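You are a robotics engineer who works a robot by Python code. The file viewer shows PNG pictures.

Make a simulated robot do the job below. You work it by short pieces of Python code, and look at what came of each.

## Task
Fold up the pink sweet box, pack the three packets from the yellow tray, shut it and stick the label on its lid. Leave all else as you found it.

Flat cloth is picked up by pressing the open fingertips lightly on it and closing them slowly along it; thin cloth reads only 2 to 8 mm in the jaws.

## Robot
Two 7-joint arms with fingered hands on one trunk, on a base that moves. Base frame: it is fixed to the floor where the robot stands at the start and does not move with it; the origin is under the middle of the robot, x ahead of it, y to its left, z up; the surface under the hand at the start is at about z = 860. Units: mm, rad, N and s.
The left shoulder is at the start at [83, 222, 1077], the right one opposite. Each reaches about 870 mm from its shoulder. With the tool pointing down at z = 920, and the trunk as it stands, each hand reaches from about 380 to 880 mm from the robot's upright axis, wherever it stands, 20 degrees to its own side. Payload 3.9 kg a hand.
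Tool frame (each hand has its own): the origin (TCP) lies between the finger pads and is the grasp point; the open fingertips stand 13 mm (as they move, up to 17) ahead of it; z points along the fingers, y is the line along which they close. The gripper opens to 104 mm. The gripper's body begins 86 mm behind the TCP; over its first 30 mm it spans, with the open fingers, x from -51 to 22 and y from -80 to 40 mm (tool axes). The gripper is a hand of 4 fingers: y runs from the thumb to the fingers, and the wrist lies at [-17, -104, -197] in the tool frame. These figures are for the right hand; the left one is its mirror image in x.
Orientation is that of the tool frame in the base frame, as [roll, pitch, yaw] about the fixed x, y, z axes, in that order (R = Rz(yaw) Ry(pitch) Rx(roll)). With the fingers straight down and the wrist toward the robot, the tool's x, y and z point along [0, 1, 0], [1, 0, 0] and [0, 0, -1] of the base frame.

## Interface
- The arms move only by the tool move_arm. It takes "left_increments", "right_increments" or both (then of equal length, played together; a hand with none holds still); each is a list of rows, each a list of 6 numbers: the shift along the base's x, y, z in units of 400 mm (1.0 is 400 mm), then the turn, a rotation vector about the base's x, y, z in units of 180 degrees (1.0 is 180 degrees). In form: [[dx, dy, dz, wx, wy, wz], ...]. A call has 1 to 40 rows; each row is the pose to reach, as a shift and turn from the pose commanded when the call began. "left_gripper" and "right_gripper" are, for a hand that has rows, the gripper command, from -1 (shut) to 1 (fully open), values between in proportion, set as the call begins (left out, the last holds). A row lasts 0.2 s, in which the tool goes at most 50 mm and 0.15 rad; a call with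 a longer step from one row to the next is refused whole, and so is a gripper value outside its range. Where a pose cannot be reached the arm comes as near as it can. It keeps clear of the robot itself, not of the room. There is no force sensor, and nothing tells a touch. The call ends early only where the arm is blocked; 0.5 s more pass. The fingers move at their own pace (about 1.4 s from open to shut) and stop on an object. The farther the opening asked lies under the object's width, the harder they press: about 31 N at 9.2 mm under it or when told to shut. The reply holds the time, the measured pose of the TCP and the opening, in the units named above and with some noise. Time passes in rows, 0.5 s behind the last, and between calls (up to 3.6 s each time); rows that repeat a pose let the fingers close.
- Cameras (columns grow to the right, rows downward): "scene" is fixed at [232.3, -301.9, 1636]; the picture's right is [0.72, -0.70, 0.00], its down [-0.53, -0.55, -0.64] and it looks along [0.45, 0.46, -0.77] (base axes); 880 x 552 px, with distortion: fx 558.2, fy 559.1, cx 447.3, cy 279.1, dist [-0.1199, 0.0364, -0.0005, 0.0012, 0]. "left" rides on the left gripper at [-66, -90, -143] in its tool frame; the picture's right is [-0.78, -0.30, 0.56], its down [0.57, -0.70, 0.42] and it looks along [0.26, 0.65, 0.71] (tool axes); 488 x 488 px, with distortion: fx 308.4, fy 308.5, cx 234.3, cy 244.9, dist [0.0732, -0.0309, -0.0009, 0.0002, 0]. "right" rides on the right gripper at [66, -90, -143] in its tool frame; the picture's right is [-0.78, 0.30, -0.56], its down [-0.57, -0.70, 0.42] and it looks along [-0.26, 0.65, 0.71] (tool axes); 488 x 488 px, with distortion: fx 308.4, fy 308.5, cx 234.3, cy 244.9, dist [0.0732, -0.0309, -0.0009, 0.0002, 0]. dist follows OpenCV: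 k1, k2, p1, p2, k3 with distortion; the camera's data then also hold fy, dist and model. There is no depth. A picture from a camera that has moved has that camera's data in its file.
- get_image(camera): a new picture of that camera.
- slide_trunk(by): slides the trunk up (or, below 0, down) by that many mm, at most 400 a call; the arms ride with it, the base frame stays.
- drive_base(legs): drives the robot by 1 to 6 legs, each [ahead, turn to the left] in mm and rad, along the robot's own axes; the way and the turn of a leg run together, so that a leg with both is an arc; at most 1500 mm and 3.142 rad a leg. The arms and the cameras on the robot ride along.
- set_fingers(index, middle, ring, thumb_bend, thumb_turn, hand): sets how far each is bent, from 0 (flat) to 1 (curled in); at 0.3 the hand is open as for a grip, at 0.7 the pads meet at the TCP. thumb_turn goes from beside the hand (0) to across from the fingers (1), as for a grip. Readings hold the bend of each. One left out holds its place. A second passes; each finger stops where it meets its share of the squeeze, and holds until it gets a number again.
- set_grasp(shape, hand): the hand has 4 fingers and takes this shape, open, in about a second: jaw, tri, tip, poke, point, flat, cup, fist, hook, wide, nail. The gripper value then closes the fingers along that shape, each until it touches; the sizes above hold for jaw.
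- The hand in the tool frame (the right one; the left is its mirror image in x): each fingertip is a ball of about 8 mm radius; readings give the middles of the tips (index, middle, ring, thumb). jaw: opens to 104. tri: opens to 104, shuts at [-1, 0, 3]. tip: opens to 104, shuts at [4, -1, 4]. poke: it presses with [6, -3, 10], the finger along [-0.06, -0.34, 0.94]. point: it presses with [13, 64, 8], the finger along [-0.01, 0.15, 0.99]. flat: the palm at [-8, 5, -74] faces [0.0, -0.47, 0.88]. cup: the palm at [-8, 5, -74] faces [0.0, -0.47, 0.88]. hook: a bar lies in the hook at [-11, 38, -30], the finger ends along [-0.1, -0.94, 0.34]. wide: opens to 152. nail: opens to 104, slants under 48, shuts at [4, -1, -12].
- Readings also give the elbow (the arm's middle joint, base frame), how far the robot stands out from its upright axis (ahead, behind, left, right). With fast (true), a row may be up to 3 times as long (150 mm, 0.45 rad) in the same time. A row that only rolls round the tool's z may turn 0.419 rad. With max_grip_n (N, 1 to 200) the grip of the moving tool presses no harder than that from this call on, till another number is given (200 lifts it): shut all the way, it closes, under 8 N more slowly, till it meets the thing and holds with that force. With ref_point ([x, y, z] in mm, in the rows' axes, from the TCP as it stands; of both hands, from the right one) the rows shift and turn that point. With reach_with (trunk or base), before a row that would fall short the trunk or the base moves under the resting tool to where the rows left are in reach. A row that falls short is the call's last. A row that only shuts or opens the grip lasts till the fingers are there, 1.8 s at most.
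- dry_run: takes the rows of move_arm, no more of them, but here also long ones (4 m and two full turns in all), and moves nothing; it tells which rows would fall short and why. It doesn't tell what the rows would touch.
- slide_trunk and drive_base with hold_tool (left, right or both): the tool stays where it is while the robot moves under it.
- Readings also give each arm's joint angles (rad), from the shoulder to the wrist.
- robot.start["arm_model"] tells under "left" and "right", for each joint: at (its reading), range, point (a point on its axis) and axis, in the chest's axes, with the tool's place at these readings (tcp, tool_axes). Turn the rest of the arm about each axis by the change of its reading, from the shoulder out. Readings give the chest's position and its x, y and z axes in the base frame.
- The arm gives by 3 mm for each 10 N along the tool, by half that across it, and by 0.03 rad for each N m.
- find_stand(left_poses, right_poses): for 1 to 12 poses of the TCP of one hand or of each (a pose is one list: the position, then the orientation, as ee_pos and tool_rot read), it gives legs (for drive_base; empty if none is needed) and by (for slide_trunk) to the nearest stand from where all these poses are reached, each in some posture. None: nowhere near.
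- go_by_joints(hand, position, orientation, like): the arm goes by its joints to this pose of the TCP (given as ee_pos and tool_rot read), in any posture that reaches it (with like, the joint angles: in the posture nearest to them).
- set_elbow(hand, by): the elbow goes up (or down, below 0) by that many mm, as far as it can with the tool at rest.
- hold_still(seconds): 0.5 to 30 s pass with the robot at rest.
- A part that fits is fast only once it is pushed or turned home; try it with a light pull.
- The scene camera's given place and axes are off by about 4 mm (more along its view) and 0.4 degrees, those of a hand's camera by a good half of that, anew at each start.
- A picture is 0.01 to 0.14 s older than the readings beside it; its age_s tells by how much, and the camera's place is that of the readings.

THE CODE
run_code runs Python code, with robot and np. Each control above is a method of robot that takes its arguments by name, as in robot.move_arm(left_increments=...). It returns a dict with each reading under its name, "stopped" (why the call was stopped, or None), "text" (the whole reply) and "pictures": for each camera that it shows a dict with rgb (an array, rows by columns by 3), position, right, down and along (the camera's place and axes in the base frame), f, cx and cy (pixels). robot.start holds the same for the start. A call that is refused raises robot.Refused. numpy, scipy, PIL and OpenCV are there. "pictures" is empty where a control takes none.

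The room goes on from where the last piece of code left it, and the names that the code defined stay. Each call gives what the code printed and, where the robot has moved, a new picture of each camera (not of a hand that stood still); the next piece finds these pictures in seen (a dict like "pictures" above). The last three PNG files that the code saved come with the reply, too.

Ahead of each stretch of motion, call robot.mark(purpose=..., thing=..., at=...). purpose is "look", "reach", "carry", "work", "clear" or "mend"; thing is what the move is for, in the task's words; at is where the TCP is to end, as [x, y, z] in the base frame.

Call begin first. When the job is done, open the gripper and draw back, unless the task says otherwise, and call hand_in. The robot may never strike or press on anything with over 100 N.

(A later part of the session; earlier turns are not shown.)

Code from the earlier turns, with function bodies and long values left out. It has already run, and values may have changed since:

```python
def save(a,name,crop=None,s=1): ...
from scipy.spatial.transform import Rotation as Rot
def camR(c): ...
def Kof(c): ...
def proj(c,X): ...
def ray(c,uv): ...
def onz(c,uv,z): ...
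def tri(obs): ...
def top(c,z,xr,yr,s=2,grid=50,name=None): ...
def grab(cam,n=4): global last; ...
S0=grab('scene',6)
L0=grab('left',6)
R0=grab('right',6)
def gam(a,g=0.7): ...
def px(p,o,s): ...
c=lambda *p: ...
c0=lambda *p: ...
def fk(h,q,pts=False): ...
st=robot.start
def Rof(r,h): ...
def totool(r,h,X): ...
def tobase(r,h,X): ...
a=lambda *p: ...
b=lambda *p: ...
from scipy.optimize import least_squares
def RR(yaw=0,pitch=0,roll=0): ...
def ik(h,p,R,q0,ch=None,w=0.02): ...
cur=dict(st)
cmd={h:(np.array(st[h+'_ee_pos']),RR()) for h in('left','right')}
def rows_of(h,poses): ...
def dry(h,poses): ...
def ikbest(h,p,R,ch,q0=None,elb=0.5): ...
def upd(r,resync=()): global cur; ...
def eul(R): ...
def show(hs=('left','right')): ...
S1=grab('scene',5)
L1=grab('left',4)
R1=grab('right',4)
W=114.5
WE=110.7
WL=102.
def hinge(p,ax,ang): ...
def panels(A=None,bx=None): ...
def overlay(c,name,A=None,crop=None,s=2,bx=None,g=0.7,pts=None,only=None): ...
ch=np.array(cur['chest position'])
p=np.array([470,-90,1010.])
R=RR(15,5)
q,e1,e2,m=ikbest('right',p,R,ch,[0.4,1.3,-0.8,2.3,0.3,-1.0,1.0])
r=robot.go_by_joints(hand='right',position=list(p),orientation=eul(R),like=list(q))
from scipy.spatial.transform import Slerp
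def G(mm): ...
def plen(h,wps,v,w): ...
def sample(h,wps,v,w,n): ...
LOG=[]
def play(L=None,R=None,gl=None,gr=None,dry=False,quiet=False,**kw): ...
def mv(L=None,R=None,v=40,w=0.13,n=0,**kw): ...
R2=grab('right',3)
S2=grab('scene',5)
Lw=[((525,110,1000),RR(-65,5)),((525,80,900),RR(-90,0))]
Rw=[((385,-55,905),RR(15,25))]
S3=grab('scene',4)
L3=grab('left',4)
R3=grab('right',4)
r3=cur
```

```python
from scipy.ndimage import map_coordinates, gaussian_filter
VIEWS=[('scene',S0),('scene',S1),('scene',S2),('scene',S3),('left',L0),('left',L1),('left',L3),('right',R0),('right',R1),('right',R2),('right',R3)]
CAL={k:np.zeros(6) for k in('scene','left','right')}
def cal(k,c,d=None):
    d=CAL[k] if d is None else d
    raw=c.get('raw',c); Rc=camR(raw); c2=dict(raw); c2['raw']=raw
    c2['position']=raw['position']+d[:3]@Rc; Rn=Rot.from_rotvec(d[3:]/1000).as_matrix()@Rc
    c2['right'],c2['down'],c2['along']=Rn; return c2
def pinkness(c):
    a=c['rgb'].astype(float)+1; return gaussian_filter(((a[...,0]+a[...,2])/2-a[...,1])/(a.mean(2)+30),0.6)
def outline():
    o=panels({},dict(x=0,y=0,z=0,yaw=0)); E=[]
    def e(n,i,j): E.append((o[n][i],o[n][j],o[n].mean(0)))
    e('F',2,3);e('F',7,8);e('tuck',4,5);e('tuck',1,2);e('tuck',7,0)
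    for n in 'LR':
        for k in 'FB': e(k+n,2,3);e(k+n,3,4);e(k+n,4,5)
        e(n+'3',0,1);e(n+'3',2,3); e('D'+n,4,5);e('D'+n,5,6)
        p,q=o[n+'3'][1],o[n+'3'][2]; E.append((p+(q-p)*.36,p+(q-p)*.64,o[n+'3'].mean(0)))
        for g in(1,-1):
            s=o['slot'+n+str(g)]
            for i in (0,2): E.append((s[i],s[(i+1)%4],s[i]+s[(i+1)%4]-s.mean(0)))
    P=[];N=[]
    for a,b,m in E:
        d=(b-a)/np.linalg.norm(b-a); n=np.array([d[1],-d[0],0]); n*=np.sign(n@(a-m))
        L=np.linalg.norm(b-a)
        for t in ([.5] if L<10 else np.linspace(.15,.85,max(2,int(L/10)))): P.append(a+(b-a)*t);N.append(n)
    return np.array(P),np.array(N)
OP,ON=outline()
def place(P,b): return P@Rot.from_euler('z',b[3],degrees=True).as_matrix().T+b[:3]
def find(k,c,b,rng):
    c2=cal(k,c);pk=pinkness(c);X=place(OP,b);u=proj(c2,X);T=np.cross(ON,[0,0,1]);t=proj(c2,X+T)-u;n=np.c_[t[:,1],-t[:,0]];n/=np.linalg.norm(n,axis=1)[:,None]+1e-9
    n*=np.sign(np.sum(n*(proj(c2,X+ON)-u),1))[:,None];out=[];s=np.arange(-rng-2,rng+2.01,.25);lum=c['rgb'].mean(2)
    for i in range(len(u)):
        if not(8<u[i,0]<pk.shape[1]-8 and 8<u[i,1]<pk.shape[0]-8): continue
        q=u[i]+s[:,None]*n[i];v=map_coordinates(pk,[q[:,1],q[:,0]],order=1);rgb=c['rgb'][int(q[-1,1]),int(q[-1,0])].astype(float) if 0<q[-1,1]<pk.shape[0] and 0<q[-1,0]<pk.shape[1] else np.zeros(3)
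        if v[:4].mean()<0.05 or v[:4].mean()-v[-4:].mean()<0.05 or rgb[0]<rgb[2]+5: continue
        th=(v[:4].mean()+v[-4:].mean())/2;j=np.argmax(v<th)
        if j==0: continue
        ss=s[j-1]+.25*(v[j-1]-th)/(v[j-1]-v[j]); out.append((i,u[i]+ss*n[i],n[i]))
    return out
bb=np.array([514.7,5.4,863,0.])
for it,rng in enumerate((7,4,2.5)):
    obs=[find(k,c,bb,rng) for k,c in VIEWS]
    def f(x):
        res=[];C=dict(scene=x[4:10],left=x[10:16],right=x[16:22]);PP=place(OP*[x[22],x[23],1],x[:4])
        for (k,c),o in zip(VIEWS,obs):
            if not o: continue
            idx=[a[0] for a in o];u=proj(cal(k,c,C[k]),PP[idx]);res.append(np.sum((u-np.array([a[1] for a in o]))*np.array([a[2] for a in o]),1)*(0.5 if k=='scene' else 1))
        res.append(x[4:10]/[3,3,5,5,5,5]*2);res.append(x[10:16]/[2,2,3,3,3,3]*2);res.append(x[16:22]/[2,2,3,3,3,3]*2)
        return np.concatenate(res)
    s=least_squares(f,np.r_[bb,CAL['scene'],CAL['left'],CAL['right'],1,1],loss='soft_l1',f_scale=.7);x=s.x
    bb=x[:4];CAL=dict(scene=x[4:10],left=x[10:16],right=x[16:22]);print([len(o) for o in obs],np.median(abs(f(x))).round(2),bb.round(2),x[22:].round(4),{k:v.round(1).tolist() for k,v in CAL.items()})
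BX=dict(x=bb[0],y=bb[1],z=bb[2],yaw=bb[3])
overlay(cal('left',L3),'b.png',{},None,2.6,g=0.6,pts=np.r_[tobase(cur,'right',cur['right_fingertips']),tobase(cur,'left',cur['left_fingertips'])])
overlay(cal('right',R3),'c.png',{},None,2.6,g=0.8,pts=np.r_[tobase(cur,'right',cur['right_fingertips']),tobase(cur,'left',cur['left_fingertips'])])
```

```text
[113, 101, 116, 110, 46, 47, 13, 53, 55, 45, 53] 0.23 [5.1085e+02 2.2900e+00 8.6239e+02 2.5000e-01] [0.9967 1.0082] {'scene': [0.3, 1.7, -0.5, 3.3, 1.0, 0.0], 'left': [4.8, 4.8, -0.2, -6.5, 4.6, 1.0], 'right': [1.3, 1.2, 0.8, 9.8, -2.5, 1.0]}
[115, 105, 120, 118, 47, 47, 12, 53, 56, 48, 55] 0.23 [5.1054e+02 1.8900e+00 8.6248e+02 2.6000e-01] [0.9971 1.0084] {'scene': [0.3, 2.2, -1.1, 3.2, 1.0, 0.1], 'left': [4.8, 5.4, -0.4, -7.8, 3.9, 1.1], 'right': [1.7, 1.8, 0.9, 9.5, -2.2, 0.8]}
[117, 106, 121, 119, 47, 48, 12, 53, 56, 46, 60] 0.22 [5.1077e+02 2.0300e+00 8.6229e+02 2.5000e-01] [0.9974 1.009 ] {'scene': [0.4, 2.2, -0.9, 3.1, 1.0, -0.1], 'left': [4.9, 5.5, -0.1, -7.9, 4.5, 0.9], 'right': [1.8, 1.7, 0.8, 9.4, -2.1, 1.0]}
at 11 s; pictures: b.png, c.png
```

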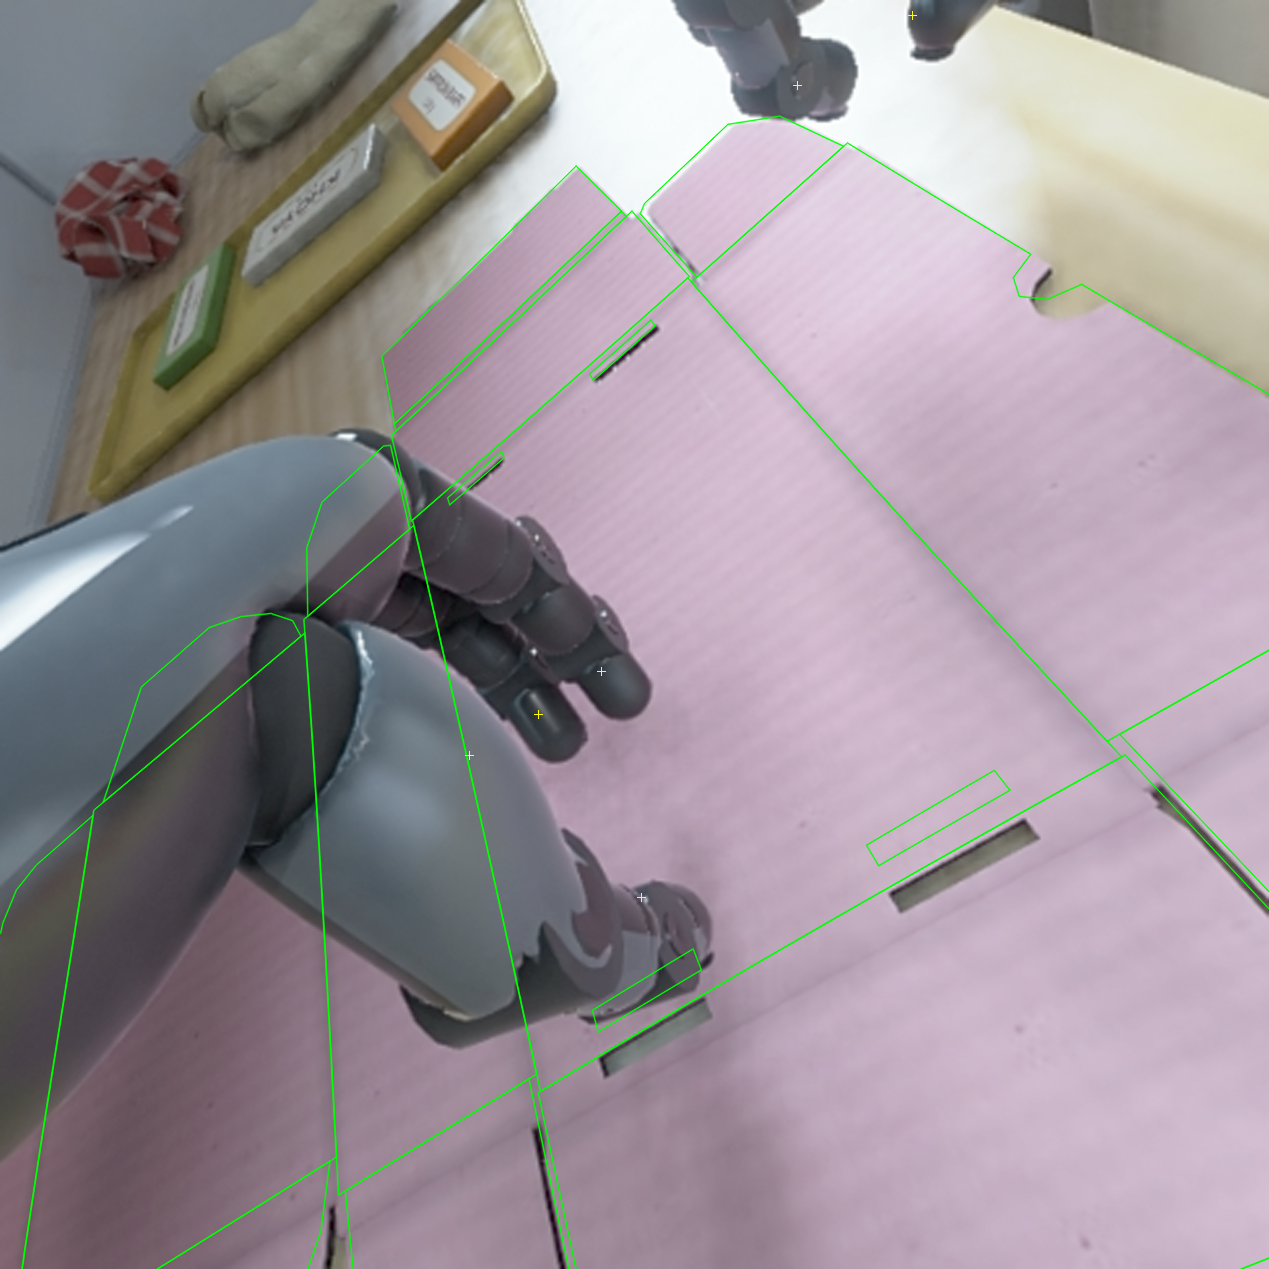

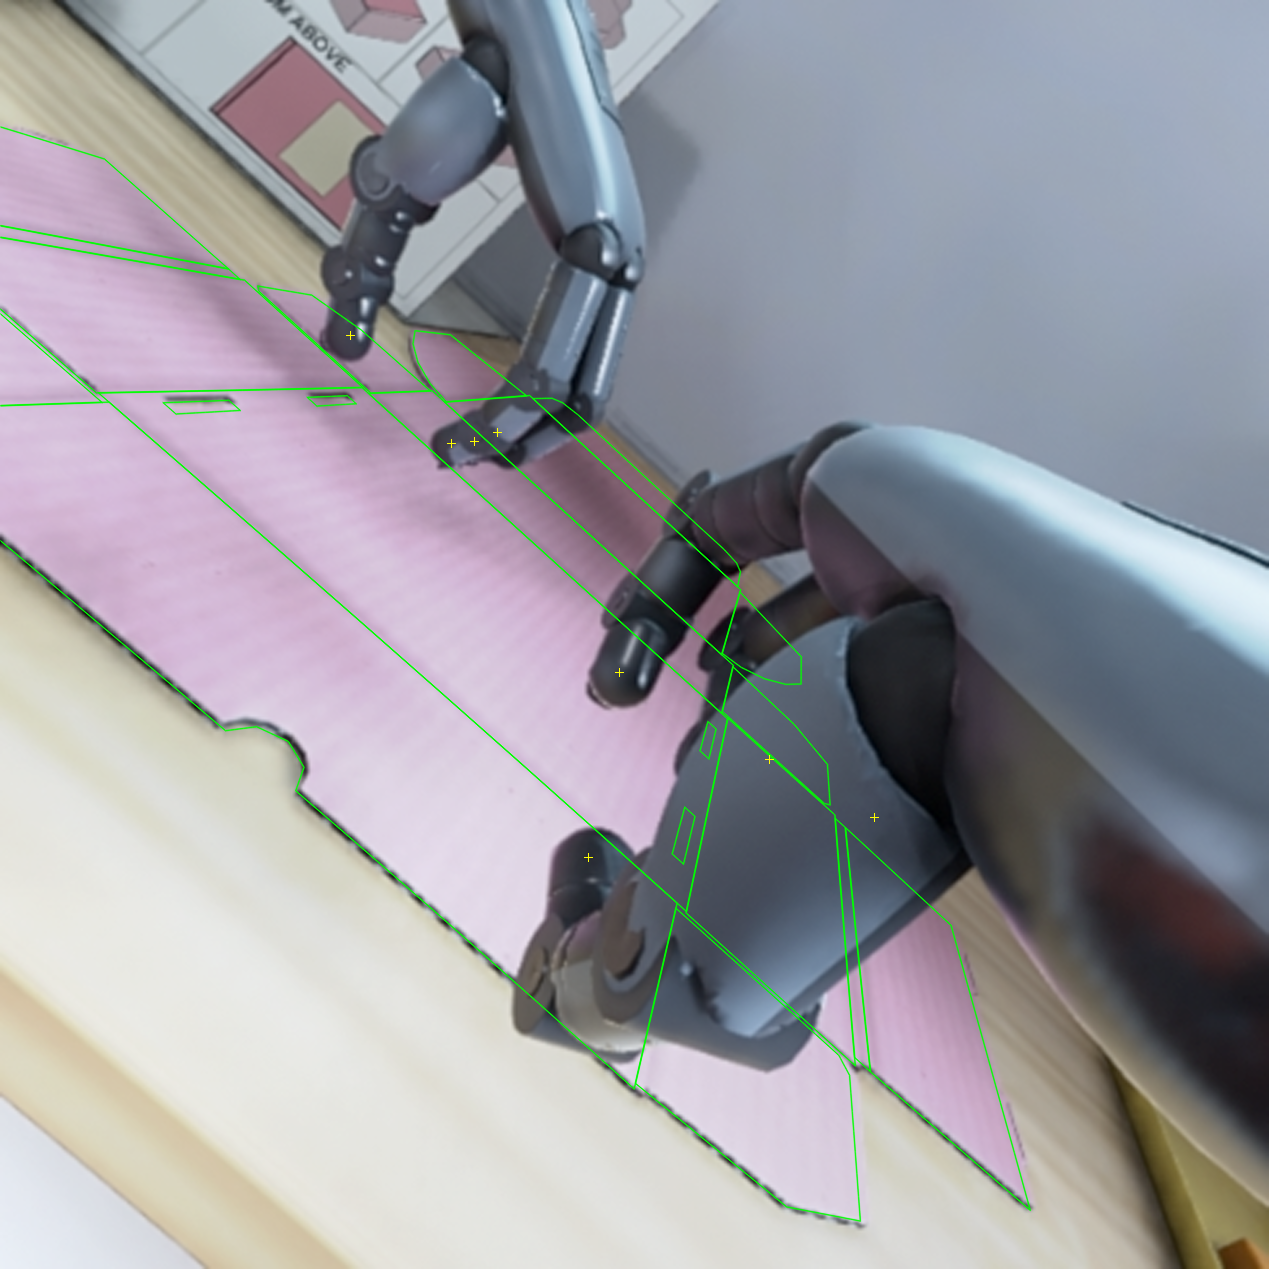

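```python
z26=lambda *p:np.array(px(p,(0,0),2.6))
MP=[('left',L3,(-23.5,104.7),z26(888,893)),('left',L3,(-23.5,109.7),z26(899,911)),('left',L3,(-54,104.7),z26(1026,819)),('left',L3,(-54,109.7),z26(1039,838)),('left',L3,(54,109.7),z26(605,1075)),('left',L3,(23.5,109.7),z26(712,1016)),
 ('left',L3,(-141.2,-10),z26(1051,268)),('left',L3,(-141.2,10),z26(1113,301)),('left',L3,(-23.5,-109.7),z26(593,378)),('left',L3,(-54,-109.7),z26(657,325)),('right',R3,(-141.2,10),z26(221,722)),('right',R3,(-141.2,-10),z26(302,789))]
tl=tobase(r3,'left',r3['left_fingertips']);tr=tobase(r3,'right',r3['right_fingertips'])
FP=[('left',L3,tl[0],z26(620,688)),('left',L3,tl[1],z26(555,730)),('right',R3,tr[0],z26(619,675)),('right',R3,tl[3],z26(346,338)),('right',R3,tl[0],z26(452,447)),('left',L3,tr[3],z26(932,27)),
    ('left',L0,tobase(st,'left',st['left_fingertips'])[1],np.array(px((372,386),(110,150),4))),('right',R0,tobase(st,'right',st['right_fingertips'])[1],np.array(px((456,380),(150,150),4)))]
CAL['left']=np.zeros(6);bb=np.array([512,4,863,0.])
for it,rng in enumerate((6,4,2.5)):
    obs=[find(k,c,bb,rng) for k,c in VIEWS]
    def f(x):
        res=[];C=dict(scene=x[4:10],left=x[10:16],right=x[16:22]);sc=np.array([x[22],x[23],1]);PP=place(OP*sc,x[:4])
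        for (k,c),o in zip(VIEWS,obs):
            if not o: continue
            idx=[a[0] for a in o];u=proj(cal(k,c,C[k]),PP[idx]);res.append(np.sum((u-np.array([a[1] for a in o]))*np.array([a[2] for a in o]),1)*(0.3 if k=='scene' else .5))
        for k,c,p,u in MP: res.append((proj(cal(k,c,C[k]),place(np.array([[*p,0]])*sc,x[:4]))[0]-u)*1.5)
        for k,c,p,u in FP: res.append((proj(cal(k,c,C[k]),p)[0]-u)*1.5)
        res.append(x[4:10]/[3,3,5,5,5,5]*1.5);res.append(x[10:16]/[2,2,3,3,3,3]*1.5);res.append(x[16:22]/[2,2,3,3,3,3]*1.5)
        return np.concatenate(res)
    s=least_squares(f,np.r_[bb,CAL['scene'],CAL['left'],CAL['right'],1,1],loss='soft_l1',f_scale=1.5);x=s.x
    bb=x[:4];CAL=dict(scene=x[4:10],left=x[10:16],right=x[16:22]);print([len(o) for o in obs],np.median(abs(f(x))).round(2),bb.round(2),x[22:].round(4),{k:v.round(1).tolist() for k,v in CAL.items()})
print((f(x)[-18-2*len(FP)-2*len(MP):-18]/1.5).round(1).reshape(-1,2).tolist())
BX=dict(x=bb[0],y=bb[1],z=bb[2],yaw=bb[3])
overlay(cal('left',L3),'b.png',{},None,2.6,g=0.6,pts=np.r_[tl,tr])
overlay(cal('left',L3),'a.png',None,(250,0,400,60),9,g=0.6,pts=np.r_[tl,tr])
overlay(cal('right',R3),'c.png',None,(110,90,250,200),10,g=0.5,pts=np.r_[tl,tr])
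```

```text
[113, 101, 116, 111, 47, 46, 13, 51, 54, 44, 51] 0.14 [ 5.1319e+02  4.3800e+00  8.6308e+02 -4.0000e-02] [1.0019 1.0126] {'scene': [0.0, 0.5, -3.0, 0.8, -0.5, -3.3], 'left': [-0.1, 0.3, 3.5, -0.8, 0.1, 1.4], 'right': [0.8, 0.7, 1.9, 6.0, -5.3, -1.6]}
[115, 105, 120, 118, 47, 47, 12, 52, 55, 45, 57] 0.14 [ 5.1317e+02  4.4100e+00  8.6308e+02 -4.0000e-02] [1.0015 1.0124] {'scene': [-0.0, 0.6, -2.8, 0.8, -0.5, -3.2], 'left': [-0.0, 0.3, 3.5, -0.8, 0.2, 1.2], 'right': [1.0, 0.7, 1.9, 6.2, -4.6, -1.6]}
[117, 104, 121, 119, 48, 46, 13, 52, 55, 47, 63] 0.15 [ 5.1317e+02  4.4600e+00  8.6305e+02 -4.0000e-02] [1.0014 1.0118] {'scene': [-0.1, 0.7, -2.4, 0.8, -0.5, -3.4], 'left': [-0.0, 0.3, 3.6, -0.7, 0.1, 1.2], 'right': [1.1, 0.6, 1.8, 6.5, -4.4, -1.5]}
[[-0.4, -1.3], [0.5, 0.5], [-1.7, -1.4], [-0.2, -0.2], [0.8, 0.5], [0.9, -0.3], [0.7, 0.2], [-2.3, 0.3], [0.5, 1.0], [0.0, 0.5], [0.1, 0.4], [-3.8, -2.0], [-1.0, -0.1], [-0.9, 0.0], [0.6, 1.7], [1.2, 1.0], [-0.7, 0.4], [0.9, -4.6], [1.8, 0.5], [-1.0, -0.6]]
at 11 s; pictures: b.png, a.png, c.png
```

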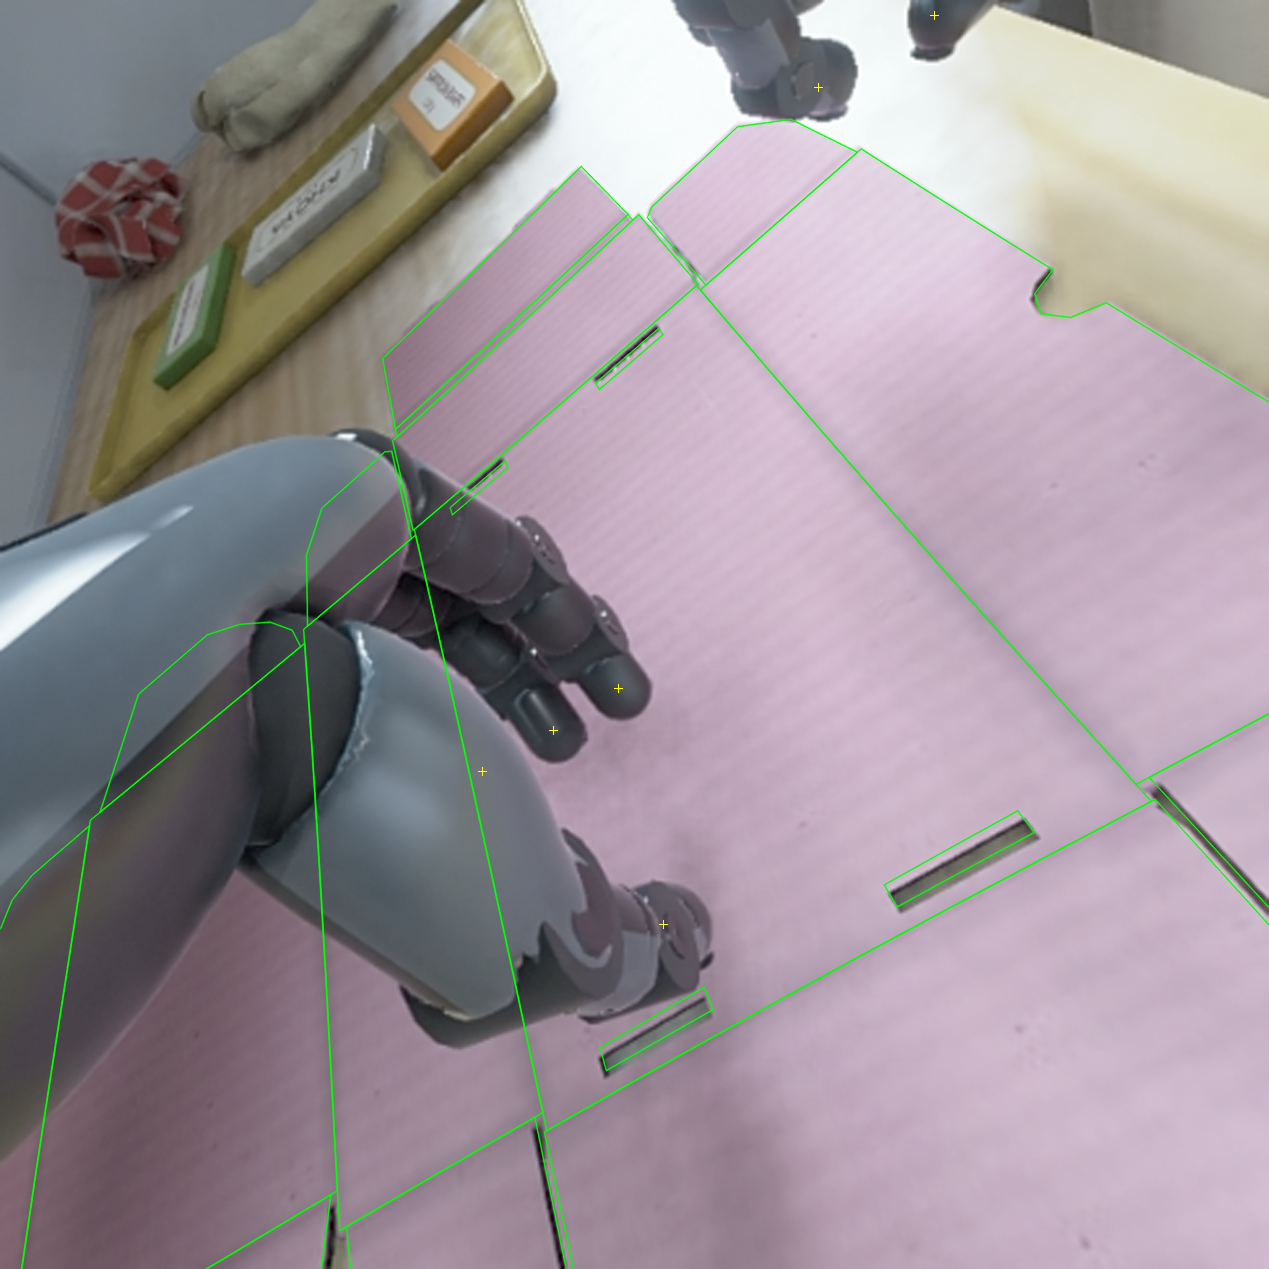

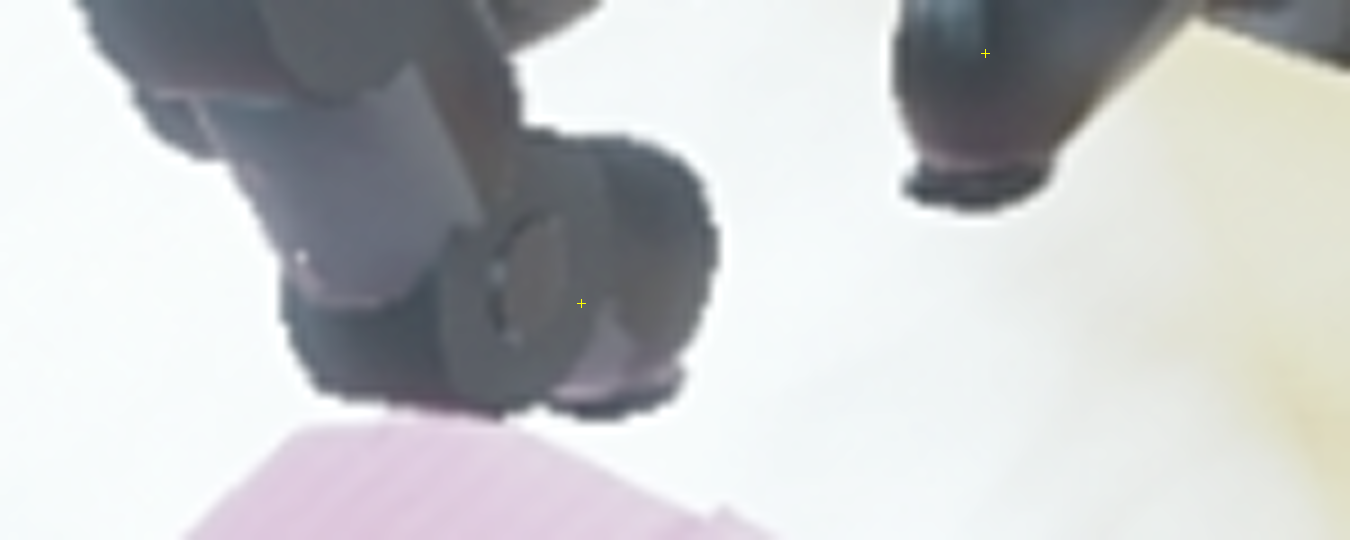

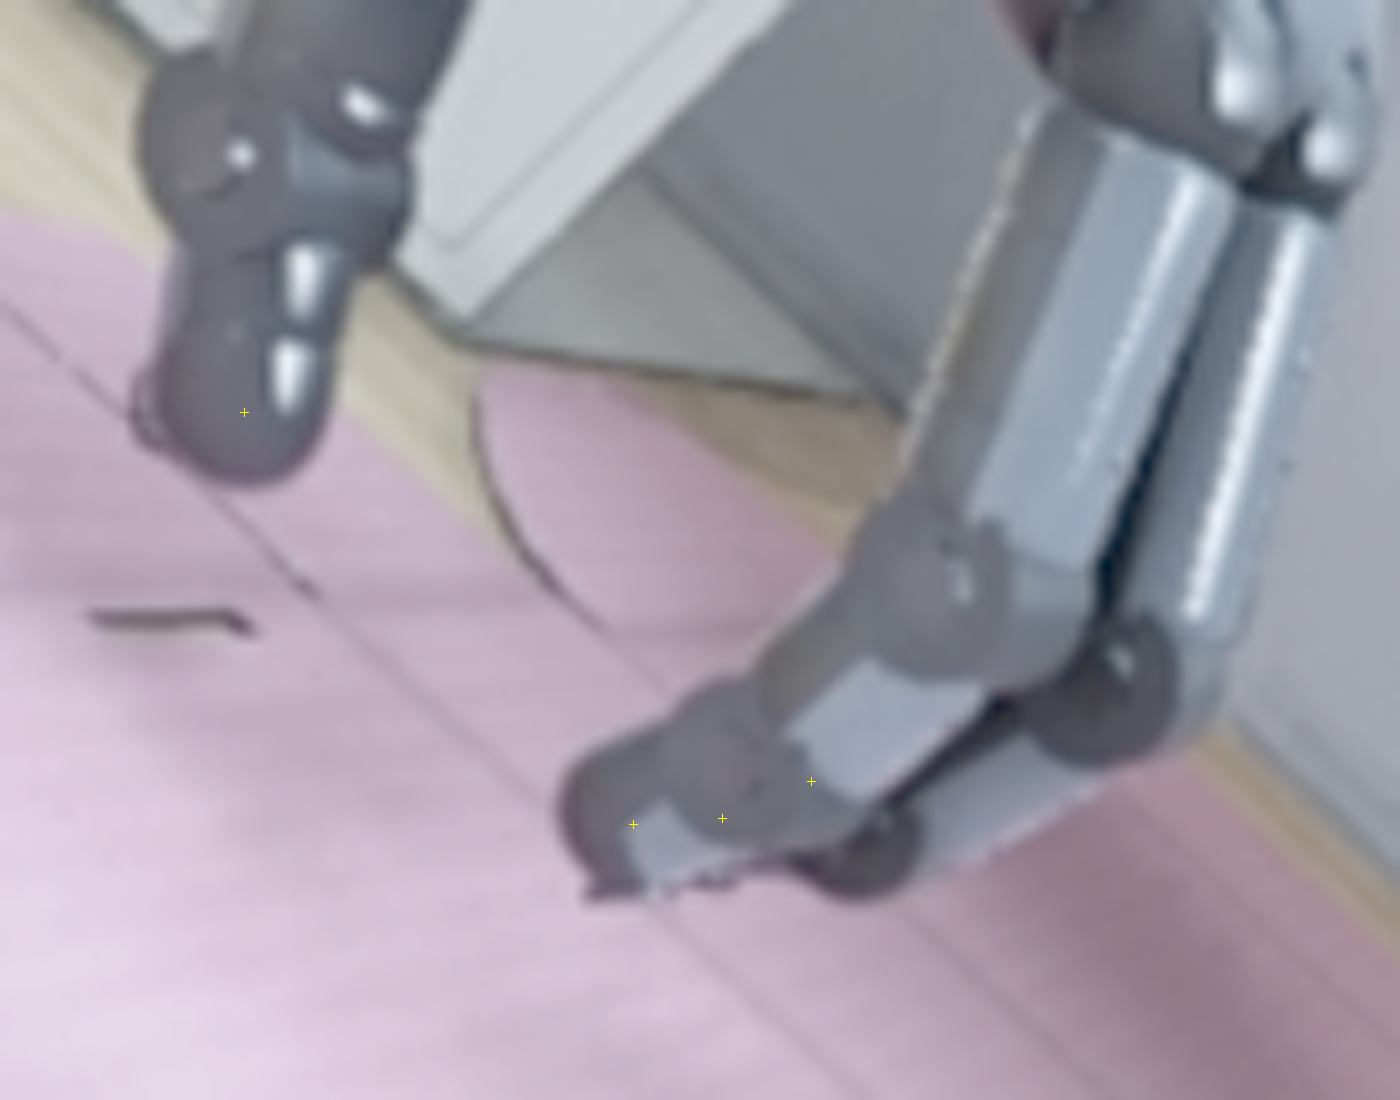

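```python
def onplane(c,uv,p,n):
    d=ray(c,uv)[0];t=(np.array(p)-c['position'])@n/(d@n);return c['position']+d*t
cR=cal('right',R3);Rr=Rof(r3,'right')
for n,uv,xt in [('tIP',(432,1280),11.5),('tMCP',(585,1250),15),('iDIP',(582,632),18),('iPIP',(700,460),20),('inail',(538,806),9)]:
    X=onplane(cR,px(uv,(110,90),4.5),tobase(r3,'right',[xt,0,0]),Rr[:,0]);print(n,totool(r3,'right',X).round(1))
print(tri([(cR,px((582,632),(110,90),4.5)),(cal('left',L3),px((535,280),(250,0),9))]), totool(r3,'right',tri([(cR,px((582,632),(110,90),4.5)),(cal('left',L3),px((535,280),(250,0),9))])[0]))
cL=cal('left',L3)
for n,uv,xt in [('tnail front',(905,188),-2),('tnail bottom',(975,210),2),('tnail r',(1052,170),7),('ttip',(985,75),2)]:
    X=onplane(cL,px(uv,(250,0),9),tobase(r3,'right',[xt,0,0]),Rr[:,0]);print(n,totool(r3,'right',X).round(1),X.round(1))
Rl=Rof(r3,'left')
for n,uv,xt in [('L tIP',(215,150),-9),('L ttip',(245,400),0.4),('L tnail',(150,410),0.4),('L iPIP',(930,580),-19),('L iDIP',(735,765),-18),('L itip',(632,810),-9),('L inail',(588,897),-9),('iMCP',(1130,60),-18)]:
    X=onplane(cR,px(uv,(110,90),10),tobase(r3,'left',[xt,0,0]),Rl[:,0]);print(n,totool(r3,'left',X).round(1))
```

```text
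tIP [ 11.5 -49.2 -27.1]
tMCP [ 15.  -52.6 -57. ]
iDIP [ 18.   37.1 -16.8]
iPIP [ 20.   54.1 -37.9]
inail [ 9.  19.6 -2.9]
(array([402.29661279, -31.79888151, 935.33768287]), [1.1, 1.1]) [ 19.45690191  34.27955898 -18.36091055]
tnail front [ -2.  -19.4  -6.7] [365.6 -63.8 902.1]
tnail bottom [  2.  -22.6  -4.4] [362.6 -60.4 898.6]
tnail r [  7.  -25.1  -6.4] [358.4 -56.4 899.3]
ttip [  2.  -22.9 -12.8] [359.  -61.4 906.1]
L tIP [ -9.  -38.7 -17.4]
L ttip [  0.4 -29.1   1.6]
L tnail [  0.4 -36.3   9. ]
L iPIP [-19.   38.7 -35.5]
L iDIP [-18.   34.1 -10.4]
L itip [-9.  26.4  2.7]
L inail [-9.  27.9 12.4]
iMCP [-18.   26.5 -78.5]
at 11 s; pictures: none, as the robot has not moved
```

```python
W*=1.008;WE*=1.008;WL*=1.005
TH=np.array([2,-22.8,-14.1])
def at(X,R,tp): return (np.array(X,float)-R@np.array(tp,float),R)
Rs=RR(5,13)
Lw=[((525,70,882),RR(-90,0)),((525,70,873),RR(-90,0))];Rw=[at((361,-55,878),Rs,TH),at((361,-55,869),Rs,TH)]
if mv(Lw,Rw,v=10,w=.08,dry=True):
    robot.mark(purpose='reach',thing='front wall of the pink sweet box',at=list(Rw[-1][0]))
    mv(Lw,Rw,v=10,w=.08)
```

```text
every row is in reach
t 12.3 stopped None chest [-1.0, -0.2, 1222.1]
left [523.7, 69.6, 874.6] err [-1.3 -0.4  1.6] [ 0.001 -0.003  0.001] gap 40.7 jaw q [0.59, 0.7, -0.66, 1.79, 1.36, -1.28, -0.75]
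    tips [[-9.1, 27.3, 3.7], [11.3, 28.5, 3.9], [32.3, 28.4, 0.8], [0.4, -28.6, 2.6]] bend [0.55, 0.54, 0.55, 0.54, 1.0]
    base [[514.6, 42.3, 870.9], [535.0, 41.1, 870.7], [556.0, 41.2, 873.9], [524.1, 98.2, 872.0]]
right [385.6, -54.4, 861.8] err [-0.9  0.4  1.4] [-0.003 -0.001  0.001] gap 29.9 nail q [-0.19, 0.52, -0.98, 2.28, -0.6, -1.23, 1.01]
    tips [[9.1, 21.1, -12.0], [-10.6, -3.5, -45.9], [-29.4, -6.8, -53.8], [2.0, -22.8, -14.1]] bend [0.71, 0.93, 0.95, 0.5, 1.0]
    base [[402.6, -43.7, 878.2], [372.8, -66.0, 905.8], [369.5, -85.2, 912.8], [360.1, -54.6, 870.4]]
at 12 s; pictures: scene, right, left
```

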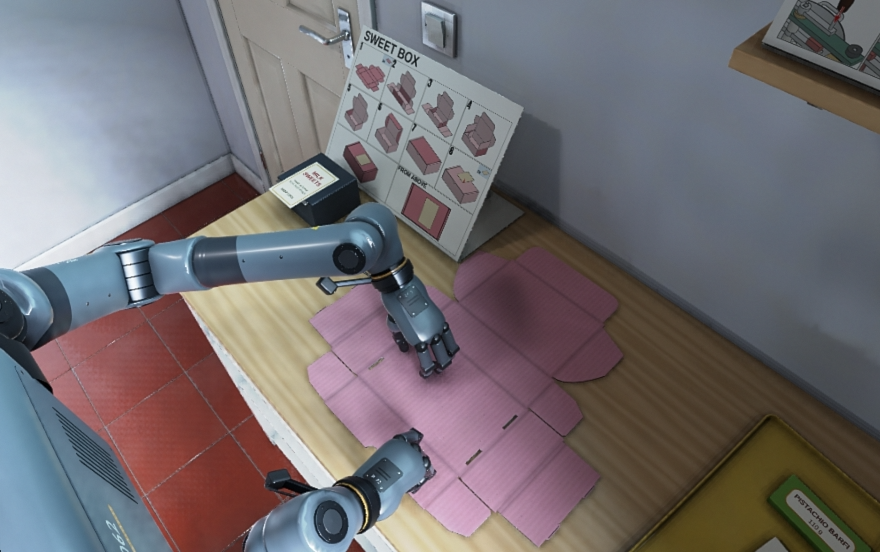

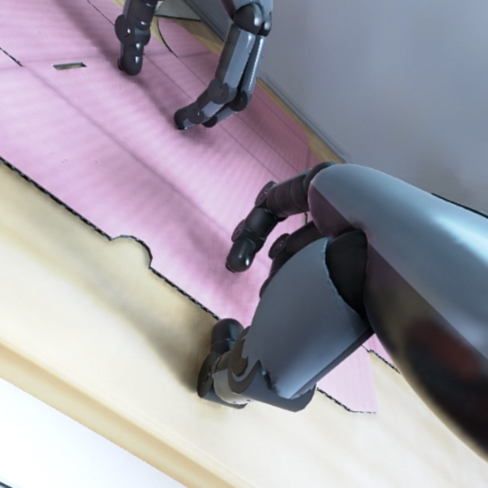

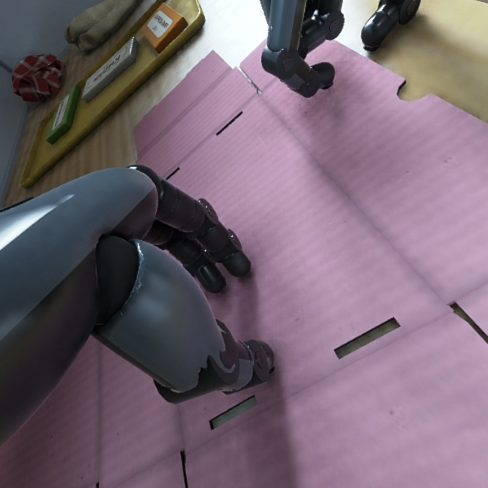

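```python
robot.mark(purpose='work',thing='front wall of the pink sweet box',at=list(at((374,-55,869.3),Rs,TH)[0]))
play([((525,70,871),RR(-90,0))],[at((x,-55,869.3),Rs,TH) for x in (362,366,369,372,374)])
def look(cams=('left','right','scene'),n=2):
    global C
    C={k:cal(k,grab(k,n)) for k in cams}; return C
look()
overlay(C['left'],'a.png',None,(250,0,450,110),6,g=0.6)
overlay(C['right'],'b.png',{},(0,120,400,440),3,g=0.9)
```

```text
t 13.8 stopped None chest [-1.8, -0.4, 1221.8]
left [523.9, 69.7, 875.1] err [-1.1 -0.3  4.1] [-0.001 -0.007 -0.001] gap 38.9 jaw q [0.59, 0.7, -0.66, 1.79, 1.36, -1.28, -0.76]
    tips [[-8.8, 28.6, 3.6], [11.3, 28.5, 3.9], [32.3, 28.4, 0.8], [1.5, -28.4, 3.9]] bend [0.54, 0.54, 0.55, 0.56, 1.0]
    base [[515.1, 41.1, 871.5], [535.2, 41.2, 871.3], [556.2, 41.3, 874.5], [525.5, 98.1, 871.2]]
right [395.9, -54.7, 862.8] err [-3.6  0.1  2.1] [-0.003  0.001  0.003] gap 30.1 nail q [-0.17, 0.51, -0.96, 2.26, -0.56, -1.23, 0.99]
    tips [[9.1, 21.1, -12.0], [-10.6, -3.5, -45.9], [-29.4, -6.8, -53.8], [0.0, -25.3, -13.1]] bend [0.71, 0.93, 0.95, 0.5, 1.0]
    base [[412.9, -44.0, 879.2], [383.2, -66.4, 906.8], [379.9, -85.5, 913.8], [368.4, -57.2, 869.9]]
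at 14 s; pictures: scene, right, a.png, b.png
```

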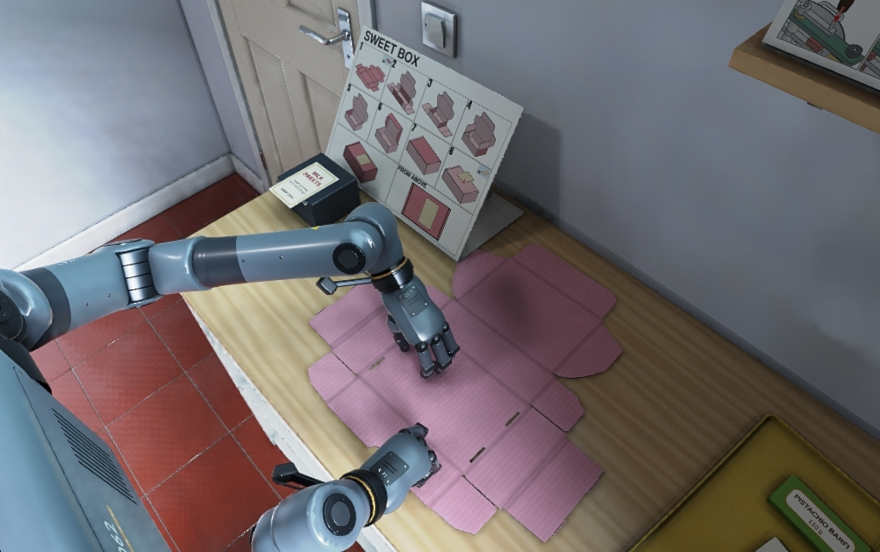

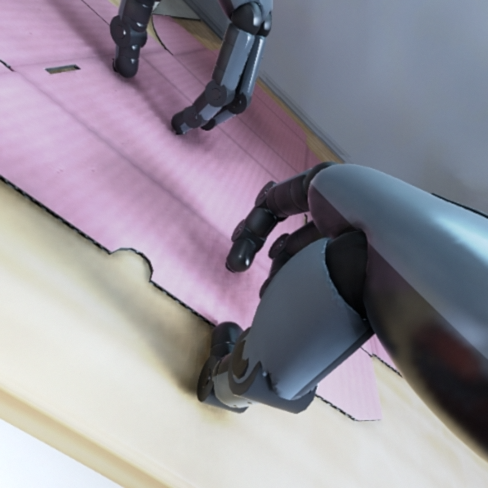

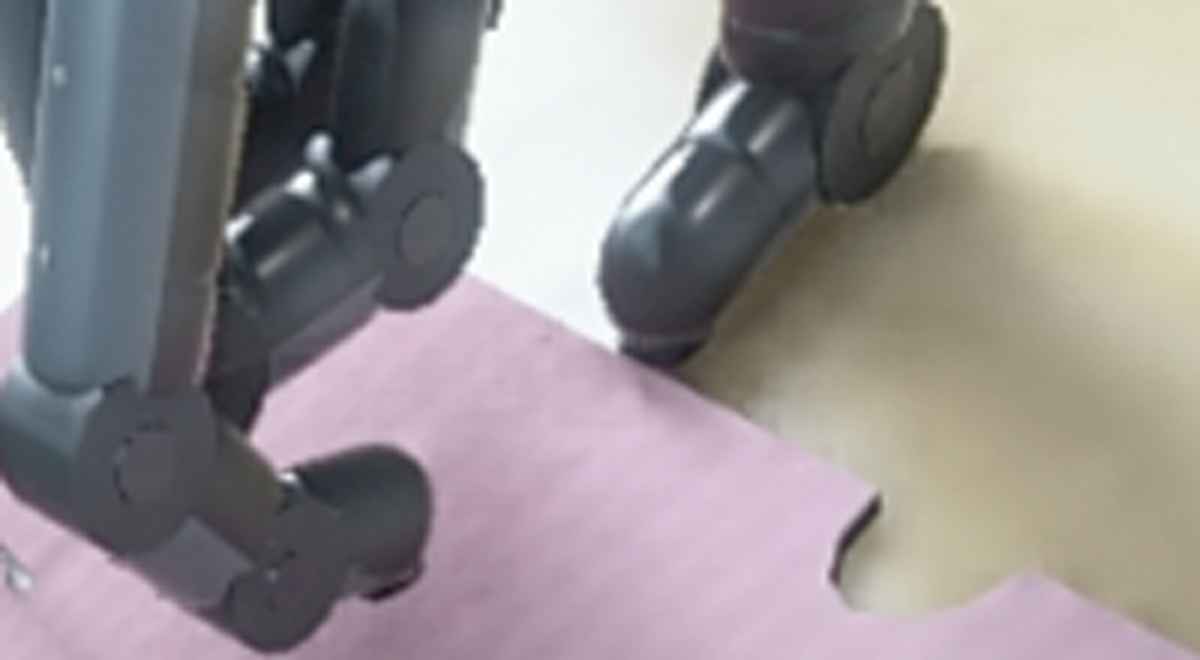

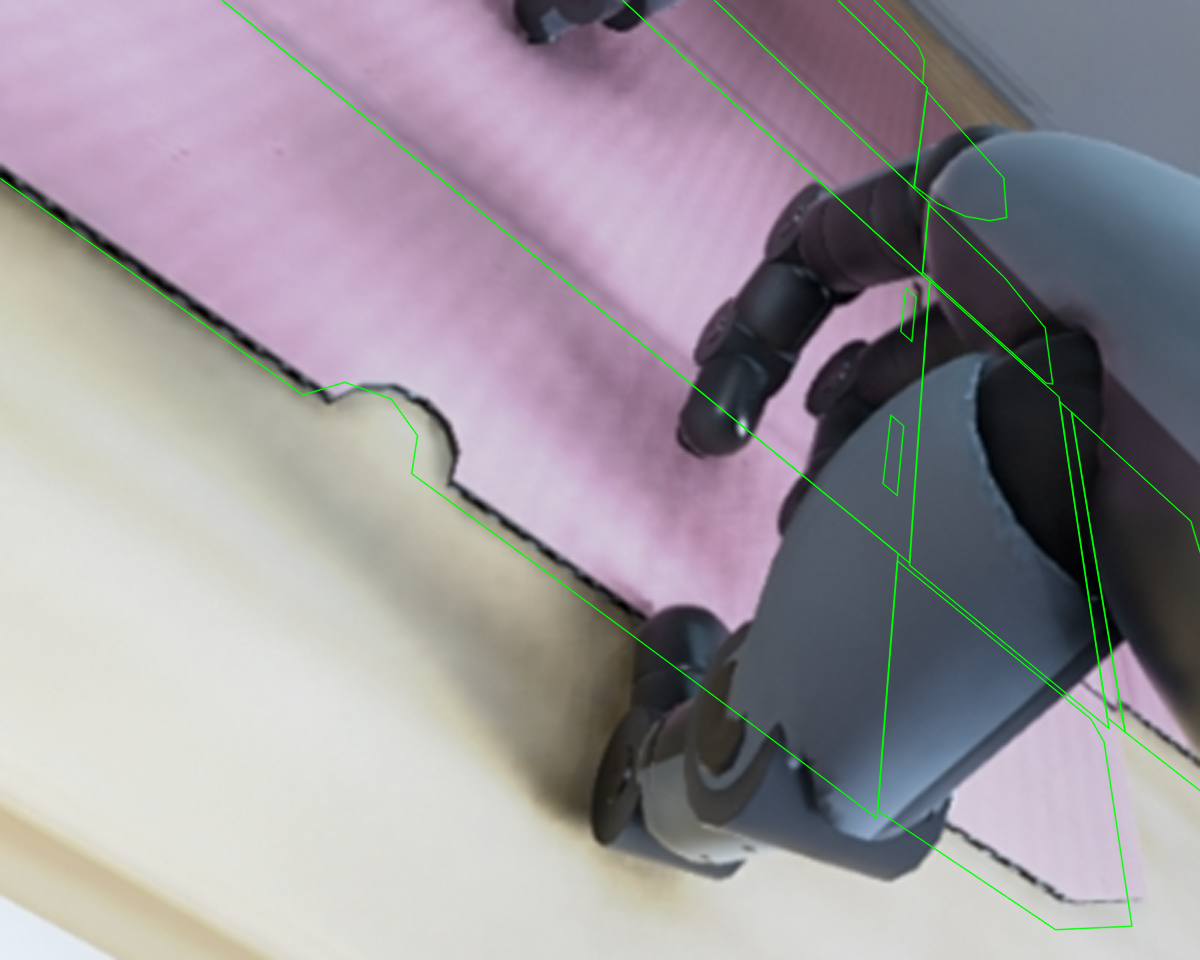

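```python
OP,ON=outline()
def fitflat(cams=('scene',),mask=None,rngs=(9,6,4,2.5)):
    global BX,OP,ON
    b=np.array([BX['x'],BX['y'],BX['z'],BX['yaw']]); O0,N0=OP,ON
    if mask is not None: m=mask(OP); OP,ON=OP[m],ON[m]
    for rng in rngs:
        obs=[find(k,C[k],b,rng) for k in cams]
        def f(x):
            PP=place(OP,np.array([x[0],x[1],b[2],x[2]]));return np.concatenate([np.sum((proj(C[k],PP[[a[0] for a in o]])-np.array([a[1] for a in o]))*np.array([a[2] for a in o]),1) for k,o in zip(cams,obs) if o])
        s=least_squares(f,b[[0,1,3]],loss='soft_l1',f_scale=.7);b[[0,1,3]]=s.x
    OP,ON=O0,N0
    print([len(o) for o in obs],np.median(abs(f(s.x))).round(2),b.round(2));BX=dict(x=b[0],y=b[1],z=b[2],yaw=b[3])
fitflat()
overlay(C['scene'],'a.png',{},(290,230,650,552),4)
overlay(C['right'],'b.png',{},(0,120,400,440),3,g=0.9)
overlay(C['left'],'c.png',{},(250,0,450,110),6,g=0.6,pts=tobase(cur,'right',cur['right_fingertips']))
```

```text
[119] 0.41 [516.67   3.21 863.05   1.45]
at 14 s; pictures: a.png, b.png, c.png
```

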